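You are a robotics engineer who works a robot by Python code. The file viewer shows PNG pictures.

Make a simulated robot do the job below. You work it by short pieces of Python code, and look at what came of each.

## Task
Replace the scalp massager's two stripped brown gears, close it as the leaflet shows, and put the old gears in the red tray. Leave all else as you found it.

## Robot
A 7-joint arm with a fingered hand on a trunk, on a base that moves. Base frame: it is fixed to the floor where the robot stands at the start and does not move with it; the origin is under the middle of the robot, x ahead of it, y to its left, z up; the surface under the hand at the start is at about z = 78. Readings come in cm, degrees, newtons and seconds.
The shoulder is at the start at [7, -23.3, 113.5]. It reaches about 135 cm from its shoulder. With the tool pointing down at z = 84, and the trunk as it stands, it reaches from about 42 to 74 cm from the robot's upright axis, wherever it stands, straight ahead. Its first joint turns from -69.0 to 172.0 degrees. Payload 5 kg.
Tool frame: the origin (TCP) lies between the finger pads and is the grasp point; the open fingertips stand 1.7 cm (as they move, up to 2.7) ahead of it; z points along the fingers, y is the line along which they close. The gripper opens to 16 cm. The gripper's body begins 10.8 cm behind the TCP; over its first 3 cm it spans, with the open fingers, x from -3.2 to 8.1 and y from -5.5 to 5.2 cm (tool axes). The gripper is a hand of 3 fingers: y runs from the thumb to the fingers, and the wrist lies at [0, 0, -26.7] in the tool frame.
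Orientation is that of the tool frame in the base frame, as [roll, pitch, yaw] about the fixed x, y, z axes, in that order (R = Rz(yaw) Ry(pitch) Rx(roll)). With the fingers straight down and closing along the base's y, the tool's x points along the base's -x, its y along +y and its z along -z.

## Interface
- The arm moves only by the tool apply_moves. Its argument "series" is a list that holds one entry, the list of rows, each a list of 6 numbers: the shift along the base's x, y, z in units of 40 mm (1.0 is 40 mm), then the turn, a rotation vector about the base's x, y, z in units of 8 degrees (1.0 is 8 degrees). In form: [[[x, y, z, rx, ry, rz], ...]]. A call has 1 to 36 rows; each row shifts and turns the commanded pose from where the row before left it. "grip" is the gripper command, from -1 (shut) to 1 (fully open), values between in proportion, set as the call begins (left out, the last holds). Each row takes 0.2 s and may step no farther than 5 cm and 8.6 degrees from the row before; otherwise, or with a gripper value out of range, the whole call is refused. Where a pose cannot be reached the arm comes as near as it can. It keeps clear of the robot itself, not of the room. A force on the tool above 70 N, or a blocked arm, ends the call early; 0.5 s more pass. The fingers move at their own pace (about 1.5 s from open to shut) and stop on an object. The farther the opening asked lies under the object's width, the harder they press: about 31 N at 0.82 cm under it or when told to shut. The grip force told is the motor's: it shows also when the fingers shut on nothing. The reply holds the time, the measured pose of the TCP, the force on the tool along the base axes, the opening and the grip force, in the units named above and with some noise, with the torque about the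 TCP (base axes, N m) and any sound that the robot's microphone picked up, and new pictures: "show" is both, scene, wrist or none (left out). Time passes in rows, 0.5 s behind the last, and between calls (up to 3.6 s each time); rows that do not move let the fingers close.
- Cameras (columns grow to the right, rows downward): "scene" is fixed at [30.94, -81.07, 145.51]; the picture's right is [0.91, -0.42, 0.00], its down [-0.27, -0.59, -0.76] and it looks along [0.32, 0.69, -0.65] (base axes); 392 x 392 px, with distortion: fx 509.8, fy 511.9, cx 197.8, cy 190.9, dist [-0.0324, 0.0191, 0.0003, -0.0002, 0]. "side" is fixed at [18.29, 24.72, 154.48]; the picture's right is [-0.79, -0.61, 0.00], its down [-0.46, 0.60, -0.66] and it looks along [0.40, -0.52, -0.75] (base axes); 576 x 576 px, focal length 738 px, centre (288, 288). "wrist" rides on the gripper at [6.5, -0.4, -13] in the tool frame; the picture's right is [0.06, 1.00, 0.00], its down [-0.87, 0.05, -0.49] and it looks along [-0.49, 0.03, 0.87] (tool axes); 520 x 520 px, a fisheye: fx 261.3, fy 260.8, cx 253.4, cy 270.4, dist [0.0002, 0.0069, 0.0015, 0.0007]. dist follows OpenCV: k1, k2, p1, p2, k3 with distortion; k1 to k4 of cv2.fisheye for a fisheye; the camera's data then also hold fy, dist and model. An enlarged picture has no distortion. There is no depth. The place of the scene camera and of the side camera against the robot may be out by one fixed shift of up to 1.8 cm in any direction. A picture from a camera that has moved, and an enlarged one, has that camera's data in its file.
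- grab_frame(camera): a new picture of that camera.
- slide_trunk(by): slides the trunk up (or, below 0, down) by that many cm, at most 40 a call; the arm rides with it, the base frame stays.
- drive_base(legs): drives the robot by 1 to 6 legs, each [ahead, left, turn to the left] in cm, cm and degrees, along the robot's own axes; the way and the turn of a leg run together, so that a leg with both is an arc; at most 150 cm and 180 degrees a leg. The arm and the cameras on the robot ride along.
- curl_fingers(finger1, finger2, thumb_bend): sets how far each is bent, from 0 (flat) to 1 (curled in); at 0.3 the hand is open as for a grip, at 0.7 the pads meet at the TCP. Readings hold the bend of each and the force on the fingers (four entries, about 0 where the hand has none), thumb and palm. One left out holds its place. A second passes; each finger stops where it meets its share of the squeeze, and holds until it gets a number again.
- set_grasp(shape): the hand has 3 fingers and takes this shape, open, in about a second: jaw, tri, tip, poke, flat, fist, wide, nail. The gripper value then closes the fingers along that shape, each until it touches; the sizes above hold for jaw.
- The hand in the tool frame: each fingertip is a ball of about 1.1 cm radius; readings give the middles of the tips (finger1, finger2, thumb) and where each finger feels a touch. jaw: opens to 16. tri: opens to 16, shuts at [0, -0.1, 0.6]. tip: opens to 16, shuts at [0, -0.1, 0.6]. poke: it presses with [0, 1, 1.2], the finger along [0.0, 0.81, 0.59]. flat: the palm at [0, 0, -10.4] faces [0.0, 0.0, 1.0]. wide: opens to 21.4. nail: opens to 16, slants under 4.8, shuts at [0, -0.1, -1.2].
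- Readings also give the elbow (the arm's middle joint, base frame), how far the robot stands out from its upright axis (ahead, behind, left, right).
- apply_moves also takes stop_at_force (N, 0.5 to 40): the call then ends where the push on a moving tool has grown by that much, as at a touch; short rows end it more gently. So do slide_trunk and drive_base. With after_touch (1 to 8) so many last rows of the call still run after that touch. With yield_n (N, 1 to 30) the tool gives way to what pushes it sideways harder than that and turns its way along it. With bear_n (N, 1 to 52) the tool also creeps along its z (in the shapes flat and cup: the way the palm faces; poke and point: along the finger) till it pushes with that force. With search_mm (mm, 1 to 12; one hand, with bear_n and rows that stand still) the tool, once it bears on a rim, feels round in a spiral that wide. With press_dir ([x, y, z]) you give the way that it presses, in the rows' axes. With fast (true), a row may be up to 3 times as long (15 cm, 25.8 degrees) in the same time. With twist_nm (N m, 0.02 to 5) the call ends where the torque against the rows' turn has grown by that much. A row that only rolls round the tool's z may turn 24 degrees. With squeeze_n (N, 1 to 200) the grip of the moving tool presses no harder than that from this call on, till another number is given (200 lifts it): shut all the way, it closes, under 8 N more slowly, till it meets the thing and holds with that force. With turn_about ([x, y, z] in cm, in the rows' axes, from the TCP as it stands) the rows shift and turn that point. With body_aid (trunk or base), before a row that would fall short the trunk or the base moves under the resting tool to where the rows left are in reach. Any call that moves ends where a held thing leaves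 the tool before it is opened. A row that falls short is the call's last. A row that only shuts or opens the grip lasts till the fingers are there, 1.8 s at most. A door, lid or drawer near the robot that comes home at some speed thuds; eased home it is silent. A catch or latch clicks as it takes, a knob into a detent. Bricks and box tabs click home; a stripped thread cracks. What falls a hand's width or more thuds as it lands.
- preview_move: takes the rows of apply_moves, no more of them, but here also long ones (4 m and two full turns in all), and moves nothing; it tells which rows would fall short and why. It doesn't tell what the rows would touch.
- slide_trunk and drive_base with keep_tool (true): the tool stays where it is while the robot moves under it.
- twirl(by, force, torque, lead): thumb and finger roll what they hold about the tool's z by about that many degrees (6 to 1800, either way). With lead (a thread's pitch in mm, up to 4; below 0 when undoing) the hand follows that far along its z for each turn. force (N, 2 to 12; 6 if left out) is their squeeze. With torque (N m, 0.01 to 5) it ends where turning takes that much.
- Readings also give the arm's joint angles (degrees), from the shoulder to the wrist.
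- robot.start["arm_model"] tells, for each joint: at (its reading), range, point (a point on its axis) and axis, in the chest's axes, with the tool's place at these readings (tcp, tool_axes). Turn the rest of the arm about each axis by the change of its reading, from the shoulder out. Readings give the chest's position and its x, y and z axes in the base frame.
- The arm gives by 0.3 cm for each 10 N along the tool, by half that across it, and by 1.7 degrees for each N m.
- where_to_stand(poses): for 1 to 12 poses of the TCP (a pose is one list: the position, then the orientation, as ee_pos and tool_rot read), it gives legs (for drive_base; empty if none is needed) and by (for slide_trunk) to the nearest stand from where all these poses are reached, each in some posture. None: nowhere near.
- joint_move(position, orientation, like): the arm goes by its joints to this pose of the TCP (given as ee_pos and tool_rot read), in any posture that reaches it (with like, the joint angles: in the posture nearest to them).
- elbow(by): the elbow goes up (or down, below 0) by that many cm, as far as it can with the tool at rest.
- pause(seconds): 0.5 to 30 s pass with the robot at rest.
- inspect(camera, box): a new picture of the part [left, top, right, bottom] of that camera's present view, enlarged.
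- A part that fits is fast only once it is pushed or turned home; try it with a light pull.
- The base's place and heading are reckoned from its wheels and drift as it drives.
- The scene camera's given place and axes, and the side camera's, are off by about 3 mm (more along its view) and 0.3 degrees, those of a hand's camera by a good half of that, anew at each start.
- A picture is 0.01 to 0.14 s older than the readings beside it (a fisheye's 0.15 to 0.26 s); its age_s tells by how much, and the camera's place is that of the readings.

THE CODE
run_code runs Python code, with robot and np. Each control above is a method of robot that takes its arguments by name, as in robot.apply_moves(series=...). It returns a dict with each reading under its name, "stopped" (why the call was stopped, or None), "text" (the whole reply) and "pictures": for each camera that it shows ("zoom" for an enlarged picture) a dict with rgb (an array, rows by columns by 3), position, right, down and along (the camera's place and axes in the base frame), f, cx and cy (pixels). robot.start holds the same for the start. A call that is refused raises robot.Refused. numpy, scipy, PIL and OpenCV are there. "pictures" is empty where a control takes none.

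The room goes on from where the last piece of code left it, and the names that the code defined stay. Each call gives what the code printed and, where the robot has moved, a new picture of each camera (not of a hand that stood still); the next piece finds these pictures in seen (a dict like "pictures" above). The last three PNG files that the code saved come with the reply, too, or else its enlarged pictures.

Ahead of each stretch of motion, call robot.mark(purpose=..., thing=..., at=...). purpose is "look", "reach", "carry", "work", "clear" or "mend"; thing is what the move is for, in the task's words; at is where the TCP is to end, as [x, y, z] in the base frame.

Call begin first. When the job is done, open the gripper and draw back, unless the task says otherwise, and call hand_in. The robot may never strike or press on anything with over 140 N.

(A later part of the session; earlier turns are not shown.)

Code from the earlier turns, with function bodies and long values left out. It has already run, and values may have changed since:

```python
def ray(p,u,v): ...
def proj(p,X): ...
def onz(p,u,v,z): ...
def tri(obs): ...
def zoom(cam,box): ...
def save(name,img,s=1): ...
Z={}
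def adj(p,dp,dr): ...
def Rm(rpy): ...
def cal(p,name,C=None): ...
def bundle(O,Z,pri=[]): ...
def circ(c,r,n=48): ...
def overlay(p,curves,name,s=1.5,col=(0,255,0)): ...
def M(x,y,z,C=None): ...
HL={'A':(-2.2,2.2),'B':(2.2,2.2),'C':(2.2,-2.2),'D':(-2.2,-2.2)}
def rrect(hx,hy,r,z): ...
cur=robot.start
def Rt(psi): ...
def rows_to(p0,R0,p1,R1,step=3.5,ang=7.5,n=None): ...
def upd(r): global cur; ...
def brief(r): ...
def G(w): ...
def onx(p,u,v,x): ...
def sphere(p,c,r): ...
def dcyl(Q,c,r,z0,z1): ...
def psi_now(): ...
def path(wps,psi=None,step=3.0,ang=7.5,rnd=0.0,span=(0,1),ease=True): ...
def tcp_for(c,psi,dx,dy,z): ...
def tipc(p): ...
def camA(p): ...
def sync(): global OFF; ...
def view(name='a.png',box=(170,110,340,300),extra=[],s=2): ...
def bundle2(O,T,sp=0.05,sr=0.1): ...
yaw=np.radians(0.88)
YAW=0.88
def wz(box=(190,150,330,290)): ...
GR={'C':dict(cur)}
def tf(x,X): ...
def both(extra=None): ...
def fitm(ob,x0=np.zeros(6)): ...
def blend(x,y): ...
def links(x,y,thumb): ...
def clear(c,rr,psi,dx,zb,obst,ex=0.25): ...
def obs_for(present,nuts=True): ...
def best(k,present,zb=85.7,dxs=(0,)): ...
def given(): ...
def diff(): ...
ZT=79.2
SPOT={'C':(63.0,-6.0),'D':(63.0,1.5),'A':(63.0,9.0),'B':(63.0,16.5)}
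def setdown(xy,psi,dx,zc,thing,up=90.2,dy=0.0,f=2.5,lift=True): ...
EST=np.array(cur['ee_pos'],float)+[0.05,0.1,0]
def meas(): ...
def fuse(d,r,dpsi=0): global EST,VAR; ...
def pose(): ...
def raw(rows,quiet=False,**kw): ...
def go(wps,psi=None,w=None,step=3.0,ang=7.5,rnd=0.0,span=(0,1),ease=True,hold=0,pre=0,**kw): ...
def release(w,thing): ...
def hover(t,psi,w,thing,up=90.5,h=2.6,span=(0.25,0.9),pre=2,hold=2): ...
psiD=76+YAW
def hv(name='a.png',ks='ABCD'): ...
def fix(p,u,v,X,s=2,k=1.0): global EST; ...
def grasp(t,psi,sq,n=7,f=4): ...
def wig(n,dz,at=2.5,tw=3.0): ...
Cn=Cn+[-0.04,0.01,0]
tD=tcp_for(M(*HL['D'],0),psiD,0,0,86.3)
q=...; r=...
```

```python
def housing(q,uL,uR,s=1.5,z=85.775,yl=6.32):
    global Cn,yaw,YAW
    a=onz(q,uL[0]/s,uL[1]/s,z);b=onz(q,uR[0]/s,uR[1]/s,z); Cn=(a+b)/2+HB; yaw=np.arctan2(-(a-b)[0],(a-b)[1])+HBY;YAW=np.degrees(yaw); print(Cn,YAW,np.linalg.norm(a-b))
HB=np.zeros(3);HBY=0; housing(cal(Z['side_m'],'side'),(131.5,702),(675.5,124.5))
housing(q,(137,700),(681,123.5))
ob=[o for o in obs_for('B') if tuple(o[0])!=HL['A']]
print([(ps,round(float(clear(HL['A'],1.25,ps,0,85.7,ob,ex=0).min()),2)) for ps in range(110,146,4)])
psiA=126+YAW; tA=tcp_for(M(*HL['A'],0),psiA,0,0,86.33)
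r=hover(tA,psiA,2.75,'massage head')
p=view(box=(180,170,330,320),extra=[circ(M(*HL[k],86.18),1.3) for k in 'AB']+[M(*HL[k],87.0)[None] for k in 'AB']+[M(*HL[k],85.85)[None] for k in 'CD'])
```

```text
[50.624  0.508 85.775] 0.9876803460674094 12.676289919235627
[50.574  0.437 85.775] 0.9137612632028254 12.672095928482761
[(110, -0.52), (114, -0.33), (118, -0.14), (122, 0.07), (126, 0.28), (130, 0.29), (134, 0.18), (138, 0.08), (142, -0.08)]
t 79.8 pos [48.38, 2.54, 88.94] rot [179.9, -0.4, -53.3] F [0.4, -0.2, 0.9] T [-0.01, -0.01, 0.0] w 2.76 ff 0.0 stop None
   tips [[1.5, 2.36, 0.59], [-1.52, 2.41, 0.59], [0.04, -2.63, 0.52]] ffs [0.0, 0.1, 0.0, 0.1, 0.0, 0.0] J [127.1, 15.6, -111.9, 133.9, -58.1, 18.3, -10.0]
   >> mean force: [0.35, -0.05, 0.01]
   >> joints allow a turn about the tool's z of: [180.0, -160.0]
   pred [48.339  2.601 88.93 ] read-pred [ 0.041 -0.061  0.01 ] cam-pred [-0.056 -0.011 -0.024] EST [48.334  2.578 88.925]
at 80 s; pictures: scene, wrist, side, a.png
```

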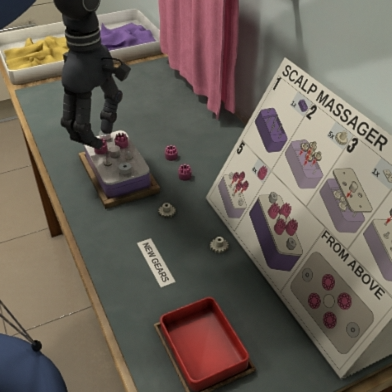

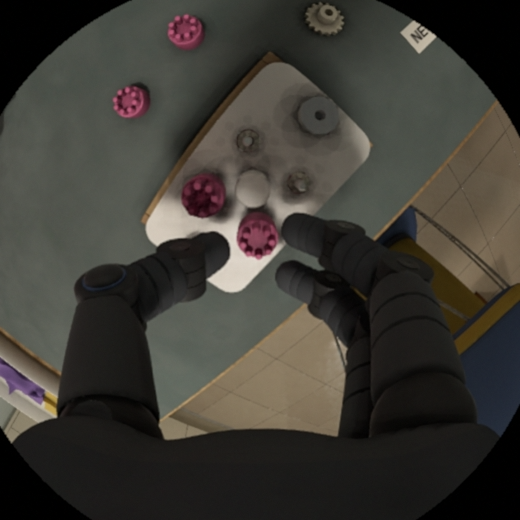

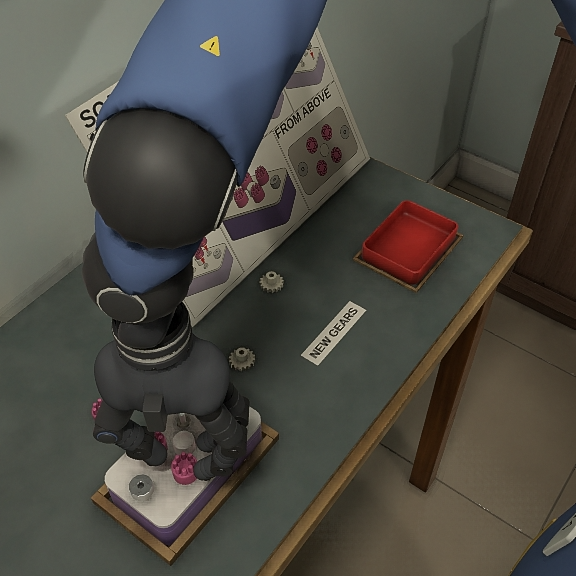

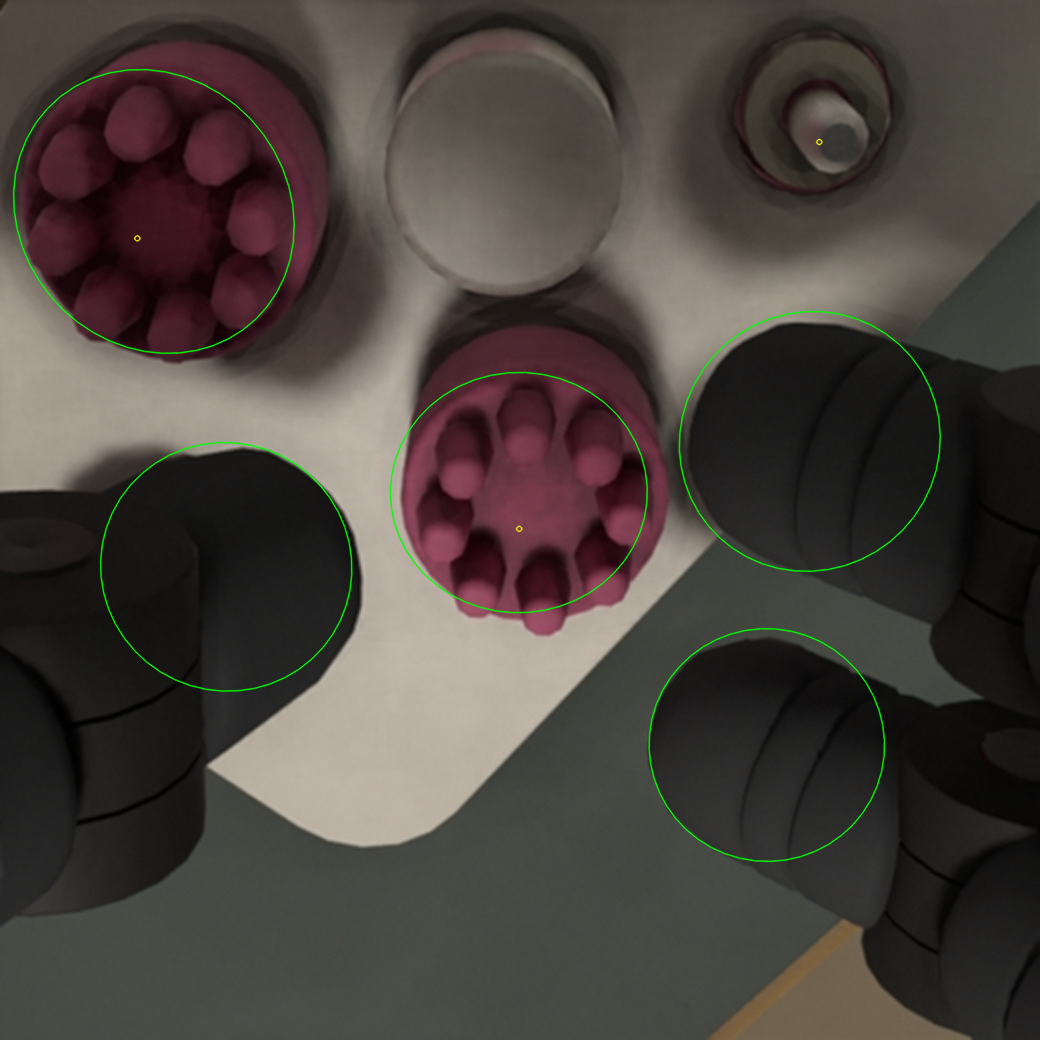

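```python
fix(p,534.5,531,M(*HL['A'],87.0))
psiA=128+YAW; tA=tcp_for(M(*HL['A'],0),psiA,0,0,86.35)
r=grasp(tA,psiA,11,n=7)
if not r['stopped']:
    GR['A']=dict(cur); REF=(zoom('scene',[80,122,156,198]),zoom('side',[120,380,250,510]))
    robot.mark(purpose='work',thing='massage head',at=list(EST+[0,0,1.5]))
    r=raw([[0,0,0.12/4,0,0,0]]+wig(8,0.037,2.5,6.0)+[[0]*6]*2,turn_about=[0,0,-1.0]); diff()
```

```text
fix [0.127 0.078 0.   ]
t 81.2 pos [48.39, 2.67, 86.4] rot [180.0, -0.1, -51.0] F [0.2, -1.1, -0.3] T [-0.02, -0.03, -0.01] w 2.76 ff 0.0 stop None
   tips [[1.5, 2.36, 0.59], [-1.52, 2.41, 0.59], [0.04, -2.63, 0.52]] ffs [0.0, 0.0, 0.0, 0.0, 0.2, 0.0] J [125.0, 14.8, -113.3, 134.3, -57.5, 15.2, -12.1]
   >> joints allow a turn about the tool's z of: [180.0, -160.0]
   pred [48.339  2.601 86.35 ] read-pred [0.051 0.069 0.05 ] cam-pred [-0.193 -0.059  0.129] EST [48.32   2.603 86.392]
t 83.4 pos [48.15, 2.69, 86.3] rot [180.0, -0.1, -51.1] F [-1.0, -1.2, 0.4] T [0.01, 0.01, -0.06] w 1.63 ff 7.5 stop None
   tips [[1.47, 1.64, 0.58], [-1.54, 1.39, 0.72], [0.06, -2.47, 0.38]] ffs [4.3, 3.3, 0.0, 0.0, 6.2, 0.0] J [124.9, 14.7, -113.3, 134.3, -57.5, 15.1, -12.0]
   >> mean force: [-0.27, -0.3, 0.01]
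   >> touch: [[0.98, 0.94, 0.55], [-0.91, 0.74, 0.56], [0.03, -1.4, 0.44]]
   >> joints allow a turn about the tool's z of: [180.0, -160.0]
   pred [48.32   2.603 86.392] read-pred [-0.17   0.087 -0.092] cam-pred [-0.186 -0.062  0.007] EST [48.275  2.606 86.377]
t 87.4 pos [48.37, 2.57, 87.01] rot [-179.7, 0.2, -50.8] F [0.4, 0.4, -3.4] T [0.03, -0.02, -0.03] w 1.57 ff 11.2 stop None
   tips [[1.54, 1.45, 0.56], [-1.47, 1.23, 0.6], [0.04, -2.4, 0.51]] ffs [6.1, 4.5, 0.1, 0.0, 8.7, 0.1] J [125.6, 15.1, -113.4, 134.4, -57.0, 15.5, -12.3]
   >> mean force: [1.34, 0.42, -3.58]
   >> touch: [[0.96, 0.92, 0.5], [-0.9, 0.67, 0.55], [-0.06, -1.53, 0.58]]
   >> joints allow a turn about the tool's z of: [180.0, -160.0]
   pred [48.275  2.606 87.089] read-pred [ 0.095 -0.036 -0.079] cam-pred [-0.055 -0.163 -0.048] EST [48.28   2.58  87.069]
at 87 s; pictures: scene, wrist, side, a.png, b.png
```

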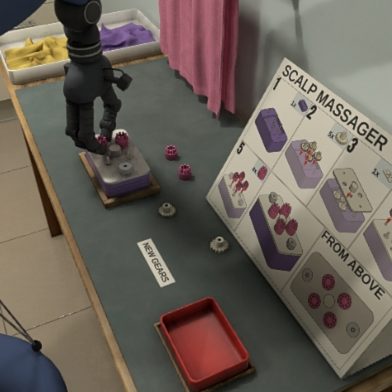

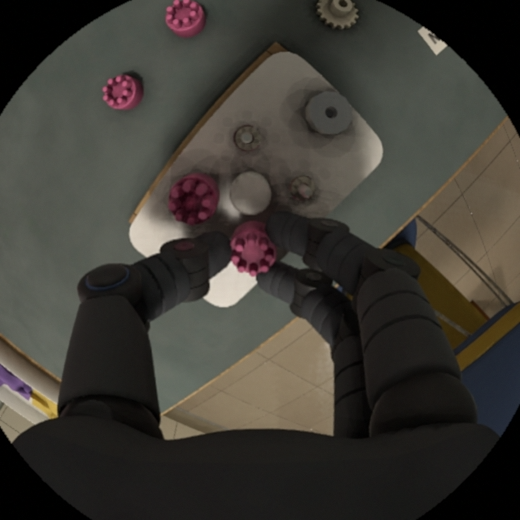

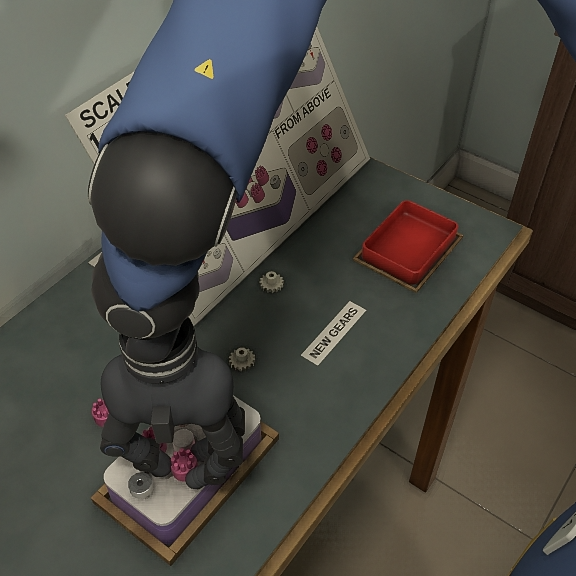

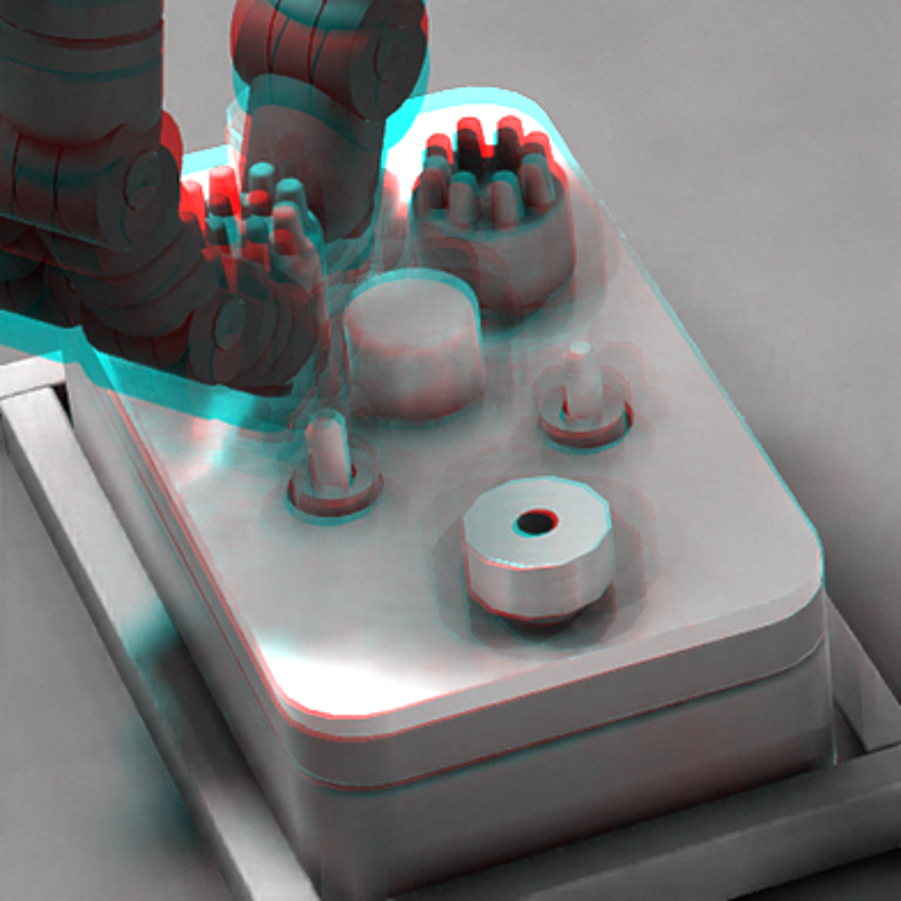

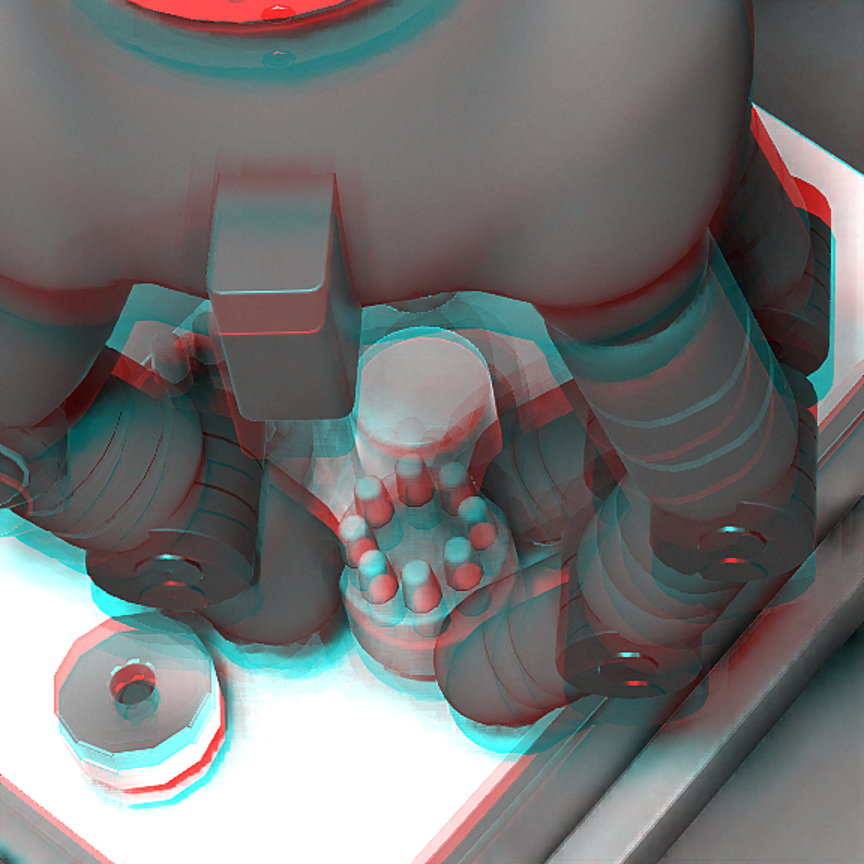

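```python
r=raw(wig(8,0.008,3.0,7.0)+[[0]*6]*2,turn_about=[0,0,-1.2]); diff()
```

```text
t 91.5 pos [48.28, 2.58, 87.35] rot [-179.5, 0.7, -50.6] F [0.9, 1.7, 0.6] T [0.0, 0.0, -0.02] w 1.56 ff 8.0 stop None
   tips [[1.54, 1.45, 0.56], [-1.47, 1.23, 0.6], [0.04, -2.4, 0.51]] ffs [5.7, 4.3, 0.0, 0.1, 8.8, 0.0] J [125.8, 15.7, -113.0, 134.6, -56.9, 15.8, -12.7]
   >> mean force: [1.63, 1.78, 0.16]
   >> touch: [[0.98, 0.92, 0.5], [-0.89, 0.7, 0.51], [0.0, -1.54, 0.45]]
   >> joints allow a turn about the tool's z of: [180.0, -160.0]
   >> heard: pop
   pred [48.28   2.58  87.197] read-pred [-0.     0.     0.153] cam-pred [-0.054  0.084  0.16 ] EST [48.273  2.591 87.241]
at 91 s; pictures: scene, wrist, side, a.png, b.png
```

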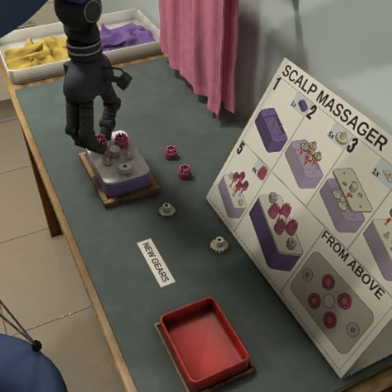

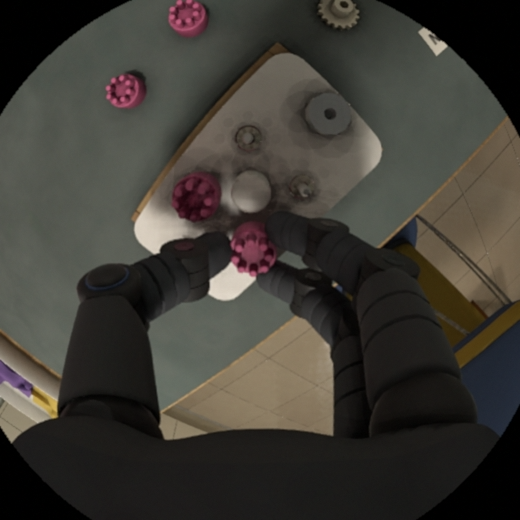

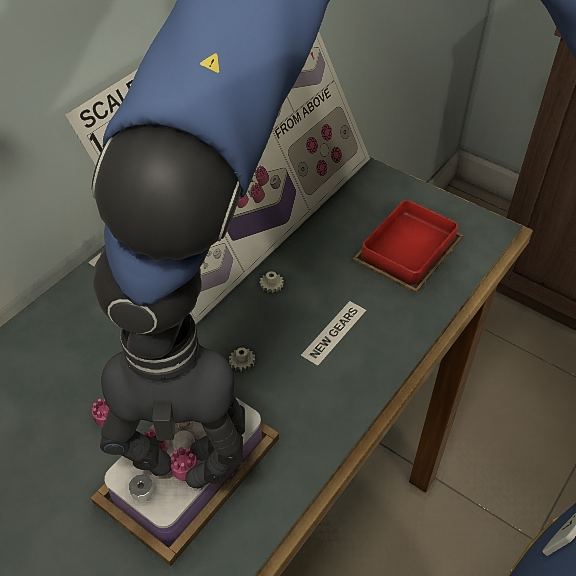

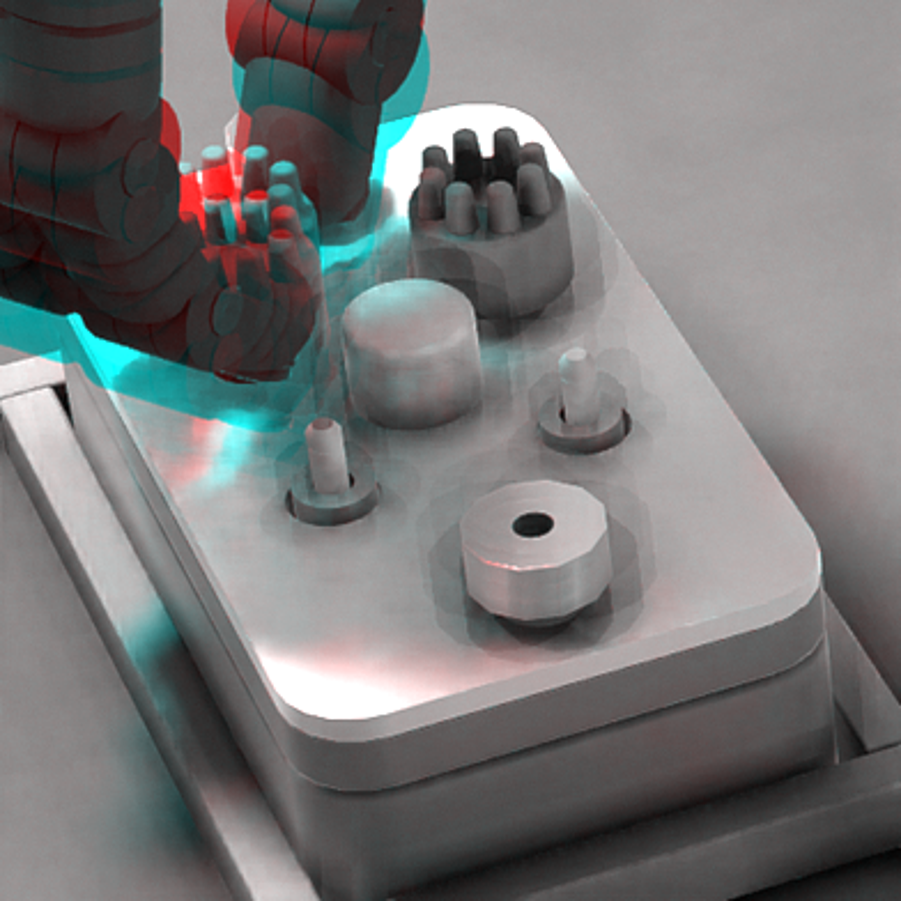

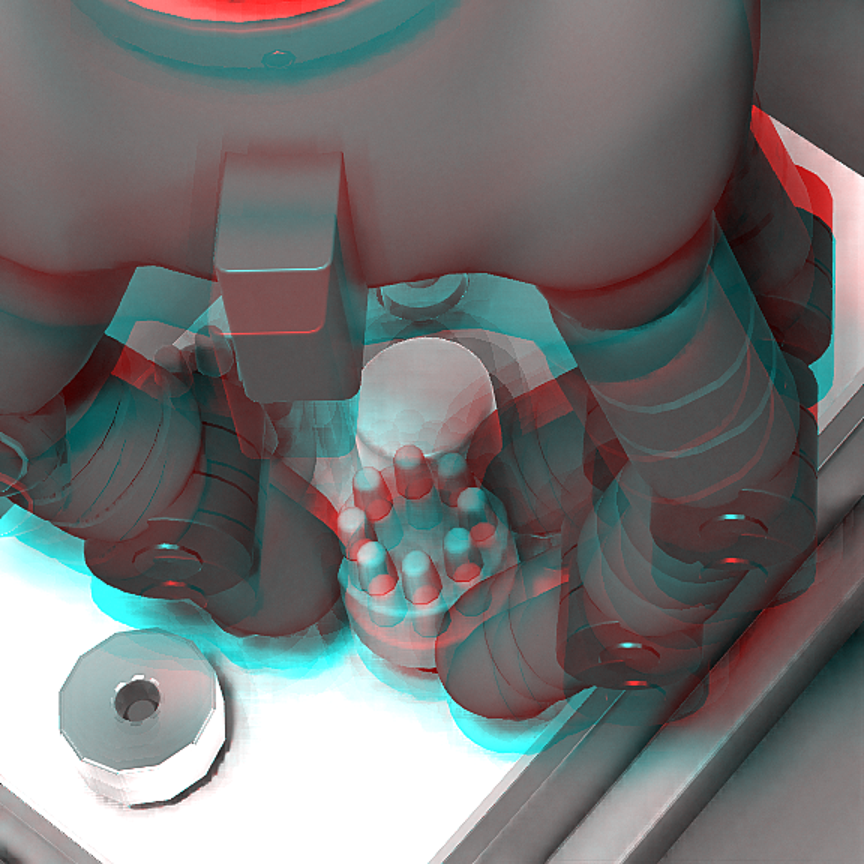

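```python
r=raw([[0.03/4,0.03/4,0.2/4,0,0,0]]+[[0,0,0.35/4,0,0,0]]*2,stop_at_force=4.5,squeeze_n=6)
if not r['stopped']:
    r=setdown(SPOT['A'],190,0,ZT+1.85,'massage head')
    q=cal(zoom('side',[120,380,250,510]),'side');save('b.png',q['rgb'],1.5)
    if r['stopped']:
        psiB=248+YAW; tB=tcp_for(M(*HL['B'],0),psiB,0,0,86.33)
        r=hover(tB,psiB,3.0,'massage head')
        p=view(box=(180,170,330,320),extra=[circ(M(*HL[k],86.18),1.3) for k in 'B']+[M(*HL[k],87.0)[None] for k in 'B']+[M(*HL[k],85.85)[None] for k in 'ACD'])
```

```text
t 92.4 pos [48.29, 2.71, 88.12] rot [-179.5, 0.7, -50.6] F [-0.3, 0.6, 0.8] T [-0.03, 0.0, -0.02] w 1.65 ff 4.8 stop None
   tips [[1.46, 1.6, 0.59], [-1.47, 1.3, 0.62], [0.04, -2.4, 0.51]] ffs [3.7, 2.9, 0.0, 0.0, 3.9, 0.0] J [126.4, 15.9, -112.4, 134.4, -57.2, 16.9, -12.7]
   >> touch: [[1.07, 0.9, 0.54], [-0.94, 0.82, 0.47], [0.03, -1.38, 0.54]]
   >> joints allow a turn about the tool's z of: [180.0, -160.0]
   pred [48.303  2.621 88.141] read-pred [-0.013  0.089 -0.021] cam-pred [-0.287 -0.007  0.066] EST [48.263  2.632 88.148]
t 95.2 pos [63.11, 9.06, 81.98] rot [179.8, 0.0, 9.9] F [-0.7, -0.3, -0.2] T [-0.02, 0.0, 0.02] w 1.69 ff 6.2 stop None
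   tips [[1.46, 1.6, 0.59], [-1.47, 1.3, 0.62], [-0.01, -2.4, 0.28]] ffs [4.7, 3.0, 0.0, 0.0, 5.1, 0.0] J [122.8, 6.2, -123.7, 113.3, -51.2, 18.9, -85.9]
   >> touch: [[1.08, 0.88, 0.58], [-0.85, 0.83, 0.43], [0.02, -1.39, 0.54]]
   >> joints allow a turn about the tool's z of: [260.0, -90.0]
   pred [63.    9.   81.95] read-pred [0.11 0.06 0.03] cam-pred [ 0.021 -0.12  -0.118] EST [63.046  8.979 81.919]
t 96.8 pos [63.05, 9.25, 80.93] rot [180.0, -0.2, 10.0] F [0.0, 0.4, -0.2] T [0.01, -0.01, 0.0] w 1.7 ff 6.0 stop stopped in row 5: the force on the tool changed by as much as was asked; the commanded pose now lies on the row's line, as far along as the tool got
   tips [[1.48, 1.5, 0.55], [-1.47, 1.3, 0.62], [-0.01, -2.4, 0.28]] ffs [5.6, 3.2, 0.1, 0.0, 5.6, 0.0] J [122.0, 6.1, -123.9, 113.3, -51.0, 18.1, -86.2]
   >> touch: [[1.03, 1.05, 0.61], [-0.94, 0.81, 0.52], [0.02, -1.41, 0.5]]
   >> joints allow a turn about the tool's z of: [260.0, -90.0]
   >> stopped in row 5: the force on the tool changed by as much as was asked; the commanded pose now lies on the row's line, as far along as the tool got
   pred [63.   9.  80.7] read-pred [0.05 0.25 0.23] cam-pred [-0.109  0.062  0.297] EST [62.987  9.07  80.962]
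t 101.7 pos [52.86, 2.84, 88.96] rot [-179.9, -0.3, 69.1] F [-0.2, 0.5, -0.4] T [-0.02, -0.05, 0.01] w 3.05 ff 0.1 stop None
   tips [[1.54, 2.53, 0.59], [-1.57, 2.47, 0.65], [-0.13, -2.63, 0.55]] ffs [0.0, 0.0, 0.0, 0.0, 0.1, 0.0] J [134.5, 12.1, -123.6, 129.5, -46.2, 20.5, -136.6]
   >> mean force: [-0.14, 0.44, -0.31]
   >> joints allow a turn about the tool's z of: [310.0, -30.0]
   pred [52.738  2.672 88.93 ] read-pred [0.122 0.168 0.03 ] cam-pred [0.192 0.052 0.145] EST [52.846  2.747 88.994]
at 102 s; pictures: scene, wrist, side, b.png, a.png
```

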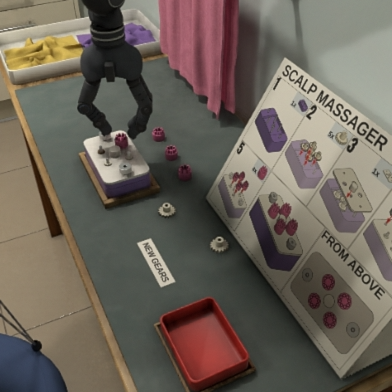

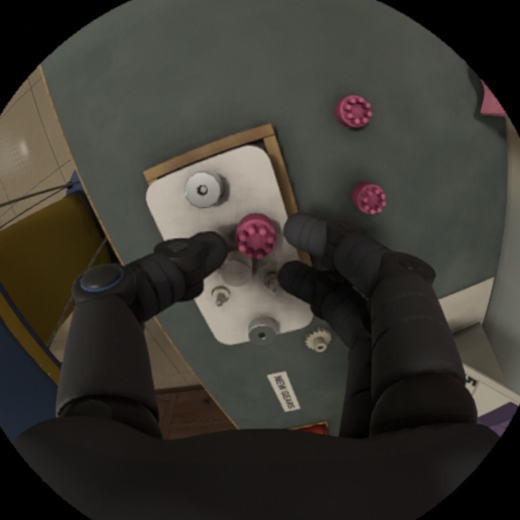

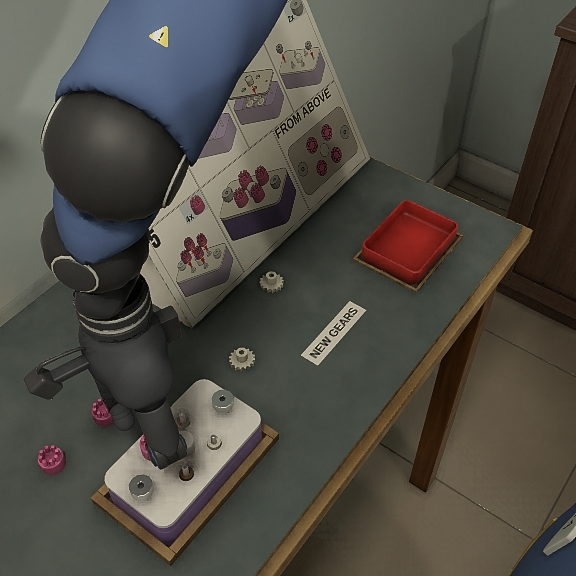

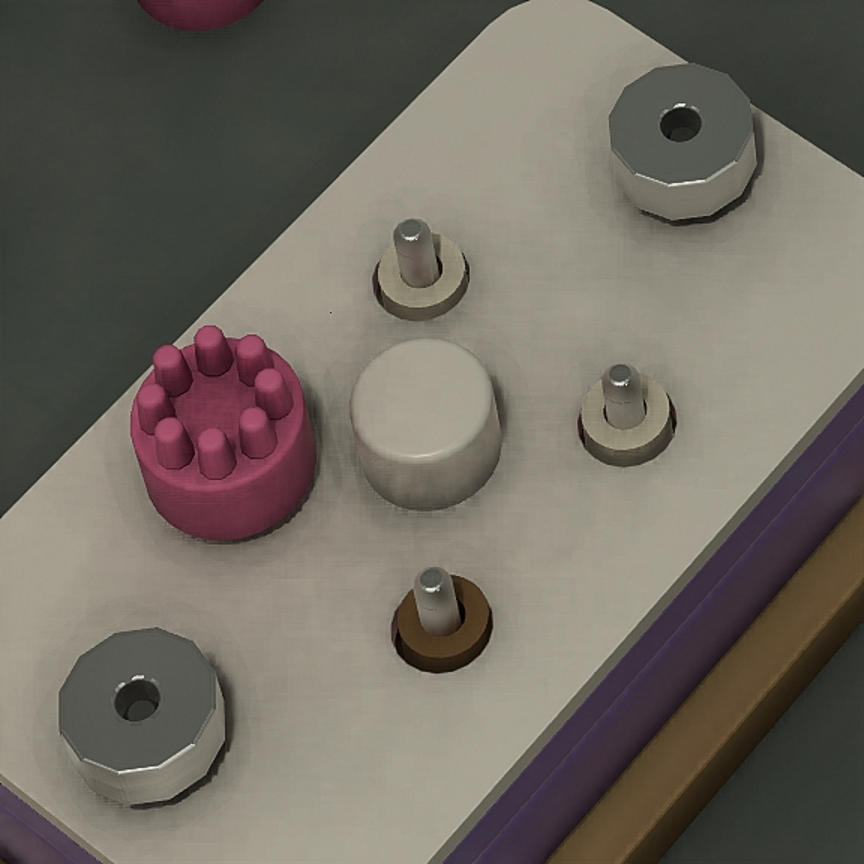

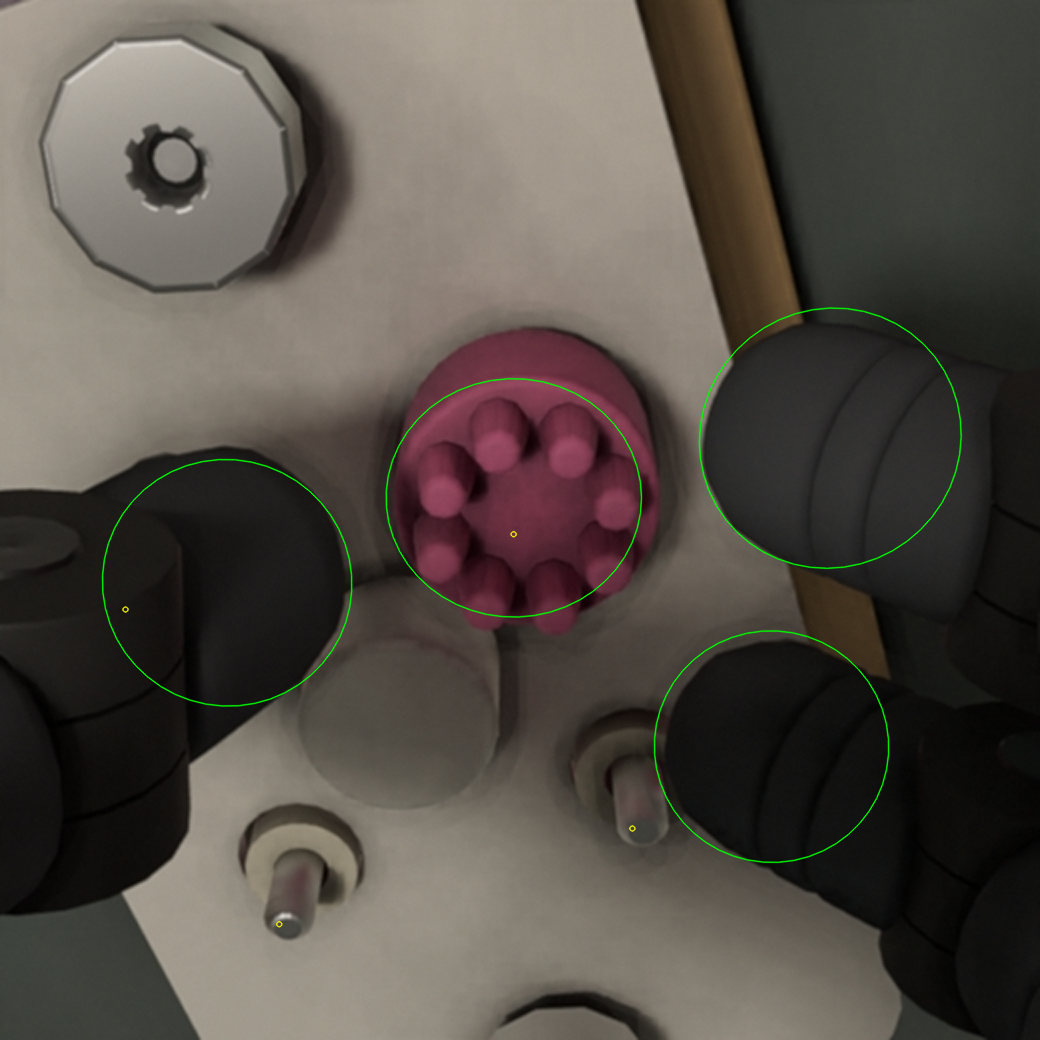

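```python
fix(p,525.5,534.4,M(*HL['B'],87.0))
def wig2(n,dz,at=2.5,tw=15.0):
    K=[np.zeros(3)]
    for i in range(n):
        d=np.radians(90*(i//2)+45*(i//4)); s=1 if i%2==0 else -1
        K.append(np.array([s*at*np.cos(d),s*at*np.sin(d),s*tw]))
    K.append(np.zeros(3)); rows=[]
    for i in range(len(K)-1):
        m=int(np.ceil(np.linalg.norm(K[i+1]-K[i])/8.4))
        rows+=[[0,0,dz/4]+list((K[i+1]-K[i])/8/m)]*m
    return rows
r=grasp(tB,psiB,11,n=7)
if not r['stopped']:
    GR['B']=dict(cur); REF=(zoom('scene',[80,122,156,198]),zoom('side',[120,380,250,510]))
    robot.mark(purpose='work',thing='massage head',at=list(EST+[0,0,1.5]))
    r=raw([[0,0,0.12/4,0,0,0]]+wig2(5,0.032,3.0,15.0)+[[0]*6]*2,turn_about=[0,0,-1.0]); diff()
```

```text
fix [-0.11   0.036  0.   ]
t 103.2 pos [52.62, 2.5, 86.42] rot [-179.9, -0.3, 69.1] F [0.8, -0.4, -0.4] T [0.0, -0.02, 0.01] w 3.05 ff 0.0 stop None
   tips [[1.54, 2.53, 0.59], [-1.57, 2.47, 0.65], [-0.13, -2.63, 0.55]] ffs [0.1, 0.1, 0.0, 0.1, 0.1, 0.0] J [132.2, 11.6, -124.6, 129.9, -46.1, 17.5, -136.6]
   >> joints allow a turn about the tool's z of: [310.0, -30.0]
   pred [52.738  2.672 86.33 ] read-pred [-0.118 -0.172  0.09 ] cam-pred [ 0.062 -0.218  0.045] EST [52.731  2.622 86.362]
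t 105.5 pos [52.61, 2.5, 86.39] rot [-179.9, -0.3, 69.0] F [0.3, 0.7, 0.4] T [-0.01, 0.03, -0.01] w 1.63 ff 9.9 stop None
   tips [[1.53, 1.64, 0.65], [-1.5, 1.46, 0.65], [0.03, -2.37, 0.6]] ffs [4.8, 4.1, 0.0, 0.0, 8.1, 0.0] J [132.2, 11.6, -124.6, 129.9, -46.1, 17.5, -136.6]
   >> mean force: [-0.02, -0.18, -0.06]
   >> touch: [[1.01, 1.09, 0.4], [-0.92, 0.99, 0.4], [0.08, -1.32, 0.37]]
   >> joints allow a turn about the tool's z of: [310.0, -30.0]
   pred [52.731  2.622 86.362] read-pred [-0.121 -0.122  0.028] cam-pred [ 0.059 -0.165 -0.017] EST [52.723  2.585 86.364]
t 110.2 pos [52.73, 2.44, 87.15] rot [179.4, -0.6, 68.8] F [0.0, 0.0, -1.8] T [0.02, -0.02, -0.01] w 1.64 ff 11.0 stop None
   tips [[1.53, 1.56, 0.59], [-1.46, 1.3, 0.66], [0.03, -2.17, 0.53]] ffs [7.4, 4.8, 0.0, 0.1, 9.4, 0.0] J [132.9, 11.7, -124.2, 130.3, -46.2, 17.4, -136.0]
   >> mean force: [-0.77, 1.4, -1.58]
   >> touch: [[1.0, 1.05, 0.45], [-0.9, 0.85, 0.35], [0.06, -1.18, 0.41]]
   >> joints allow a turn about the tool's z of: [310.0, -30.0]
   pred [52.723  2.585 87.124] read-pred [ 0.007 -0.145  0.026] cam-pred [ 0.038 -0.156 -0.146] EST [52.729  2.546 87.105]
at 110 s; pictures: scene, wrist, side, a.png, b.png
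```

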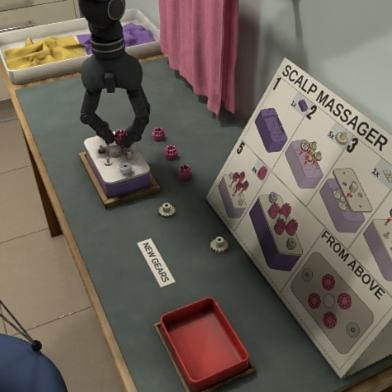

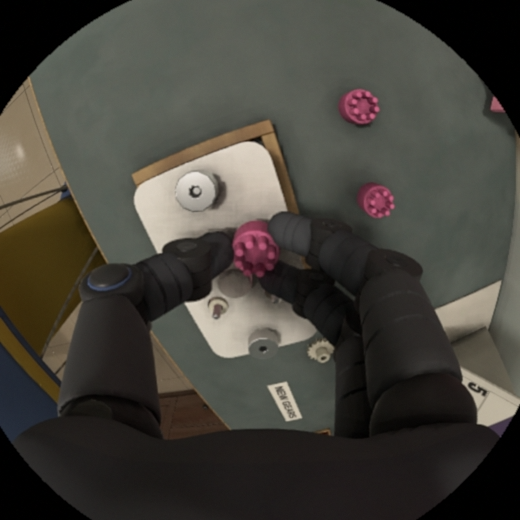

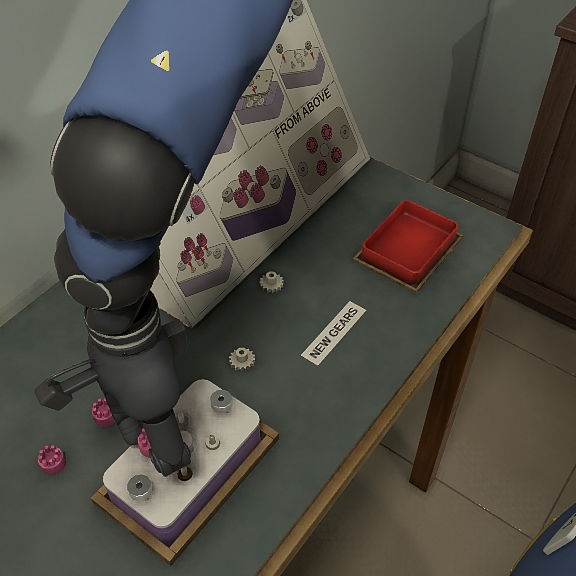

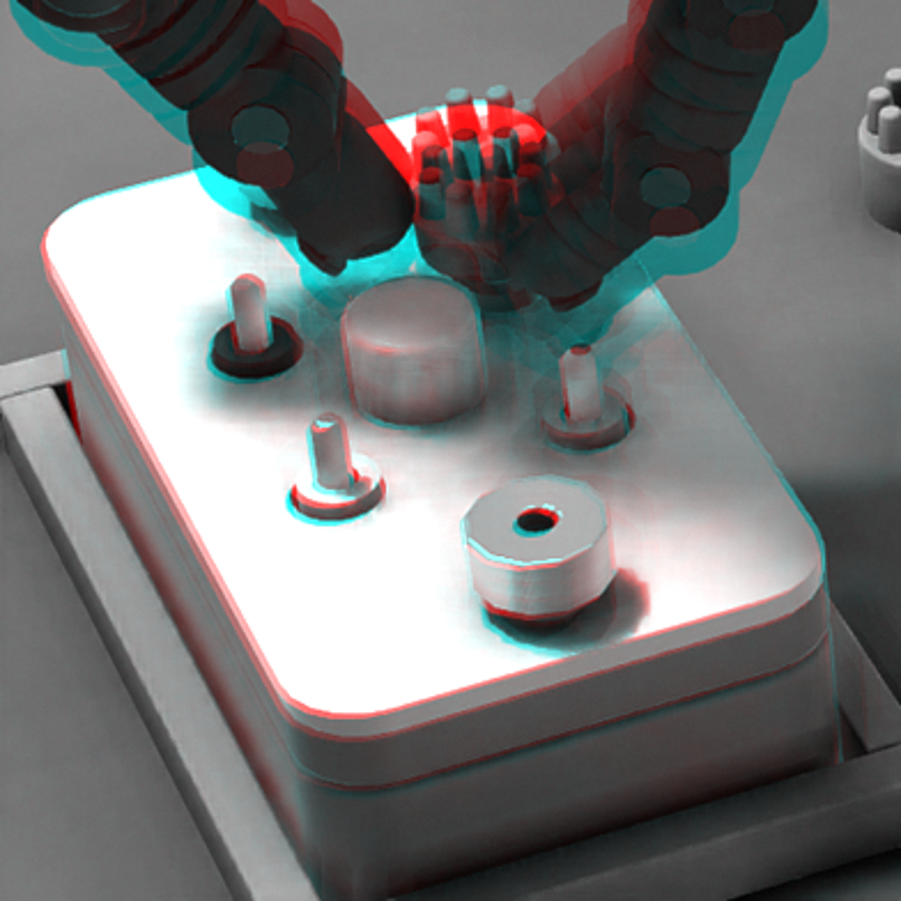

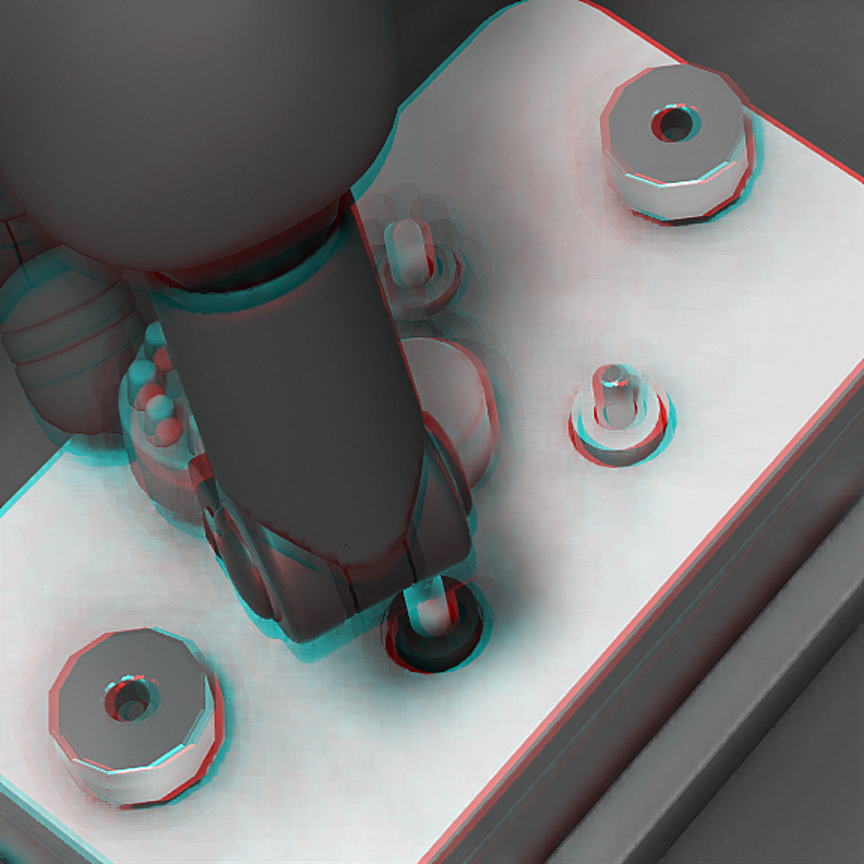

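```python
r=raw(wig2(2,0.06,2.5,15.0)+[[0,0,0.25/4,0,0,0]]*2,turn_about=[0,0,-1.4])
if 'pop' in r['text'] and abs(r['ft_force'][2])<1.6:
    raw([[0,0,0.3/4,0,0,0]],squeeze_n=6,quiet=True)
    r=setdown(SPOT['B'],215,0,ZT+1.85,'massage head')
    q=cal(zoom('side',[120,380,250,510]),'side');save('b.png',q['rgb'],1.5)
    q2=cal(zoom('scene',[80,122,156,198]),'scene');save('c.png',q2['rgb'],2.3)
```

```text
t 112.5 pos [52.8, 2.66, 88.1] rot [179.6, -0.7, 68.9] F [1.4, -0.3, 0.4] T [0.02, 0.01, 0.03] w 1.61 ff 10.5 stop None
   tips [[1.53, 1.56, 0.59], [-1.46, 1.3, 0.66], [0.03, -2.17, 0.53]] ffs [7.4, 4.7, 0.1, 0.1, 9.3, 0.0] J [134.0, 12.0, -124.1, 130.1, -45.9, 18.8, -136.3]
   >> touch: [[1.0, 1.17, 0.49], [-0.85, 0.88, 0.3], [0.12, -1.28, 0.4]]
   >> joints allow a turn about the tool's z of: [310.0, -30.0]
   >> heard: pop
   pred [52.729  2.546 88.085] read-pred [0.071 0.114 0.015] cam-pred [ 0.089  0.028 -0.02 ] EST [52.751  2.565 88.084]
t 116.0 pos [62.95, 16.77, 81.97] rot [-179.9, 0.2, 35.1] F [1.2, 0.0, 0.0] T [0.01, 0.02, -0.02] w 1.61 ff 3.9 stop None
   tips [[1.55, 1.7, 0.62], [-1.52, 1.37, 0.6], [0.0, -2.34, 0.46]] ffs [4.0, 2.1, 0.1, 0.1, 3.8, 0.0] J [122.5, -1.0, -122.3, 107.5, -50.0, 22.0, -108.2]
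   >> touch: [[0.97, 1.17, 0.37], [-0.82, 0.85, 0.39], [0.11, -1.24, 0.44]]
   >> joints allow a turn about the tool's z of: [290.0, -70.0]
   pred [63.   16.5  81.95] read-pred [-0.05  0.27  0.02] cam-pred [-0.095  0.129  0.042] EST [62.952 16.633 81.971]
t 117.8 pos [62.98, 16.37, 81.1] rot [-180.0, 0.0, 35.1] F [-0.1, -0.1, 0.4] T [-0.02, 0.01, -0.02] w 1.61 ff 5.1 stop stopped in row 6: the force on the tool changed by as much as was asked; the commanded pose now lies on the row's line, as far along as the tool got
   tips [[1.55, 1.7, 0.62], [-1.52, 1.37, 0.6], [0.0, -2.34, 0.46]] ffs [4.1, 2.1, 0.1, 0.0, 4.7, 0.1] J [122.3, -1.2, -123.3, 107.7, -48.9, 21.2, -107.9]
   >> touch: [[0.95, 1.07, 0.39], [-0.95, 0.92, 0.4], [0.02, -1.42, 0.59]]
   >> joints allow a turn about the tool's z of: [290.0, -70.0]
   >> stopped in row 6: the force on the tool changed by as much as was asked; the commanded pose now lies on the row's line, as far along as the tool got
   pred [63.  16.5 80.7] read-pred [-0.02 -0.13  0.4 ] cam-pred [-0.135 -0.254  0.39 ] EST [62.966 16.416 81.093]
at 118 s; pictures: scene, wrist, side, b.png, c.png
```

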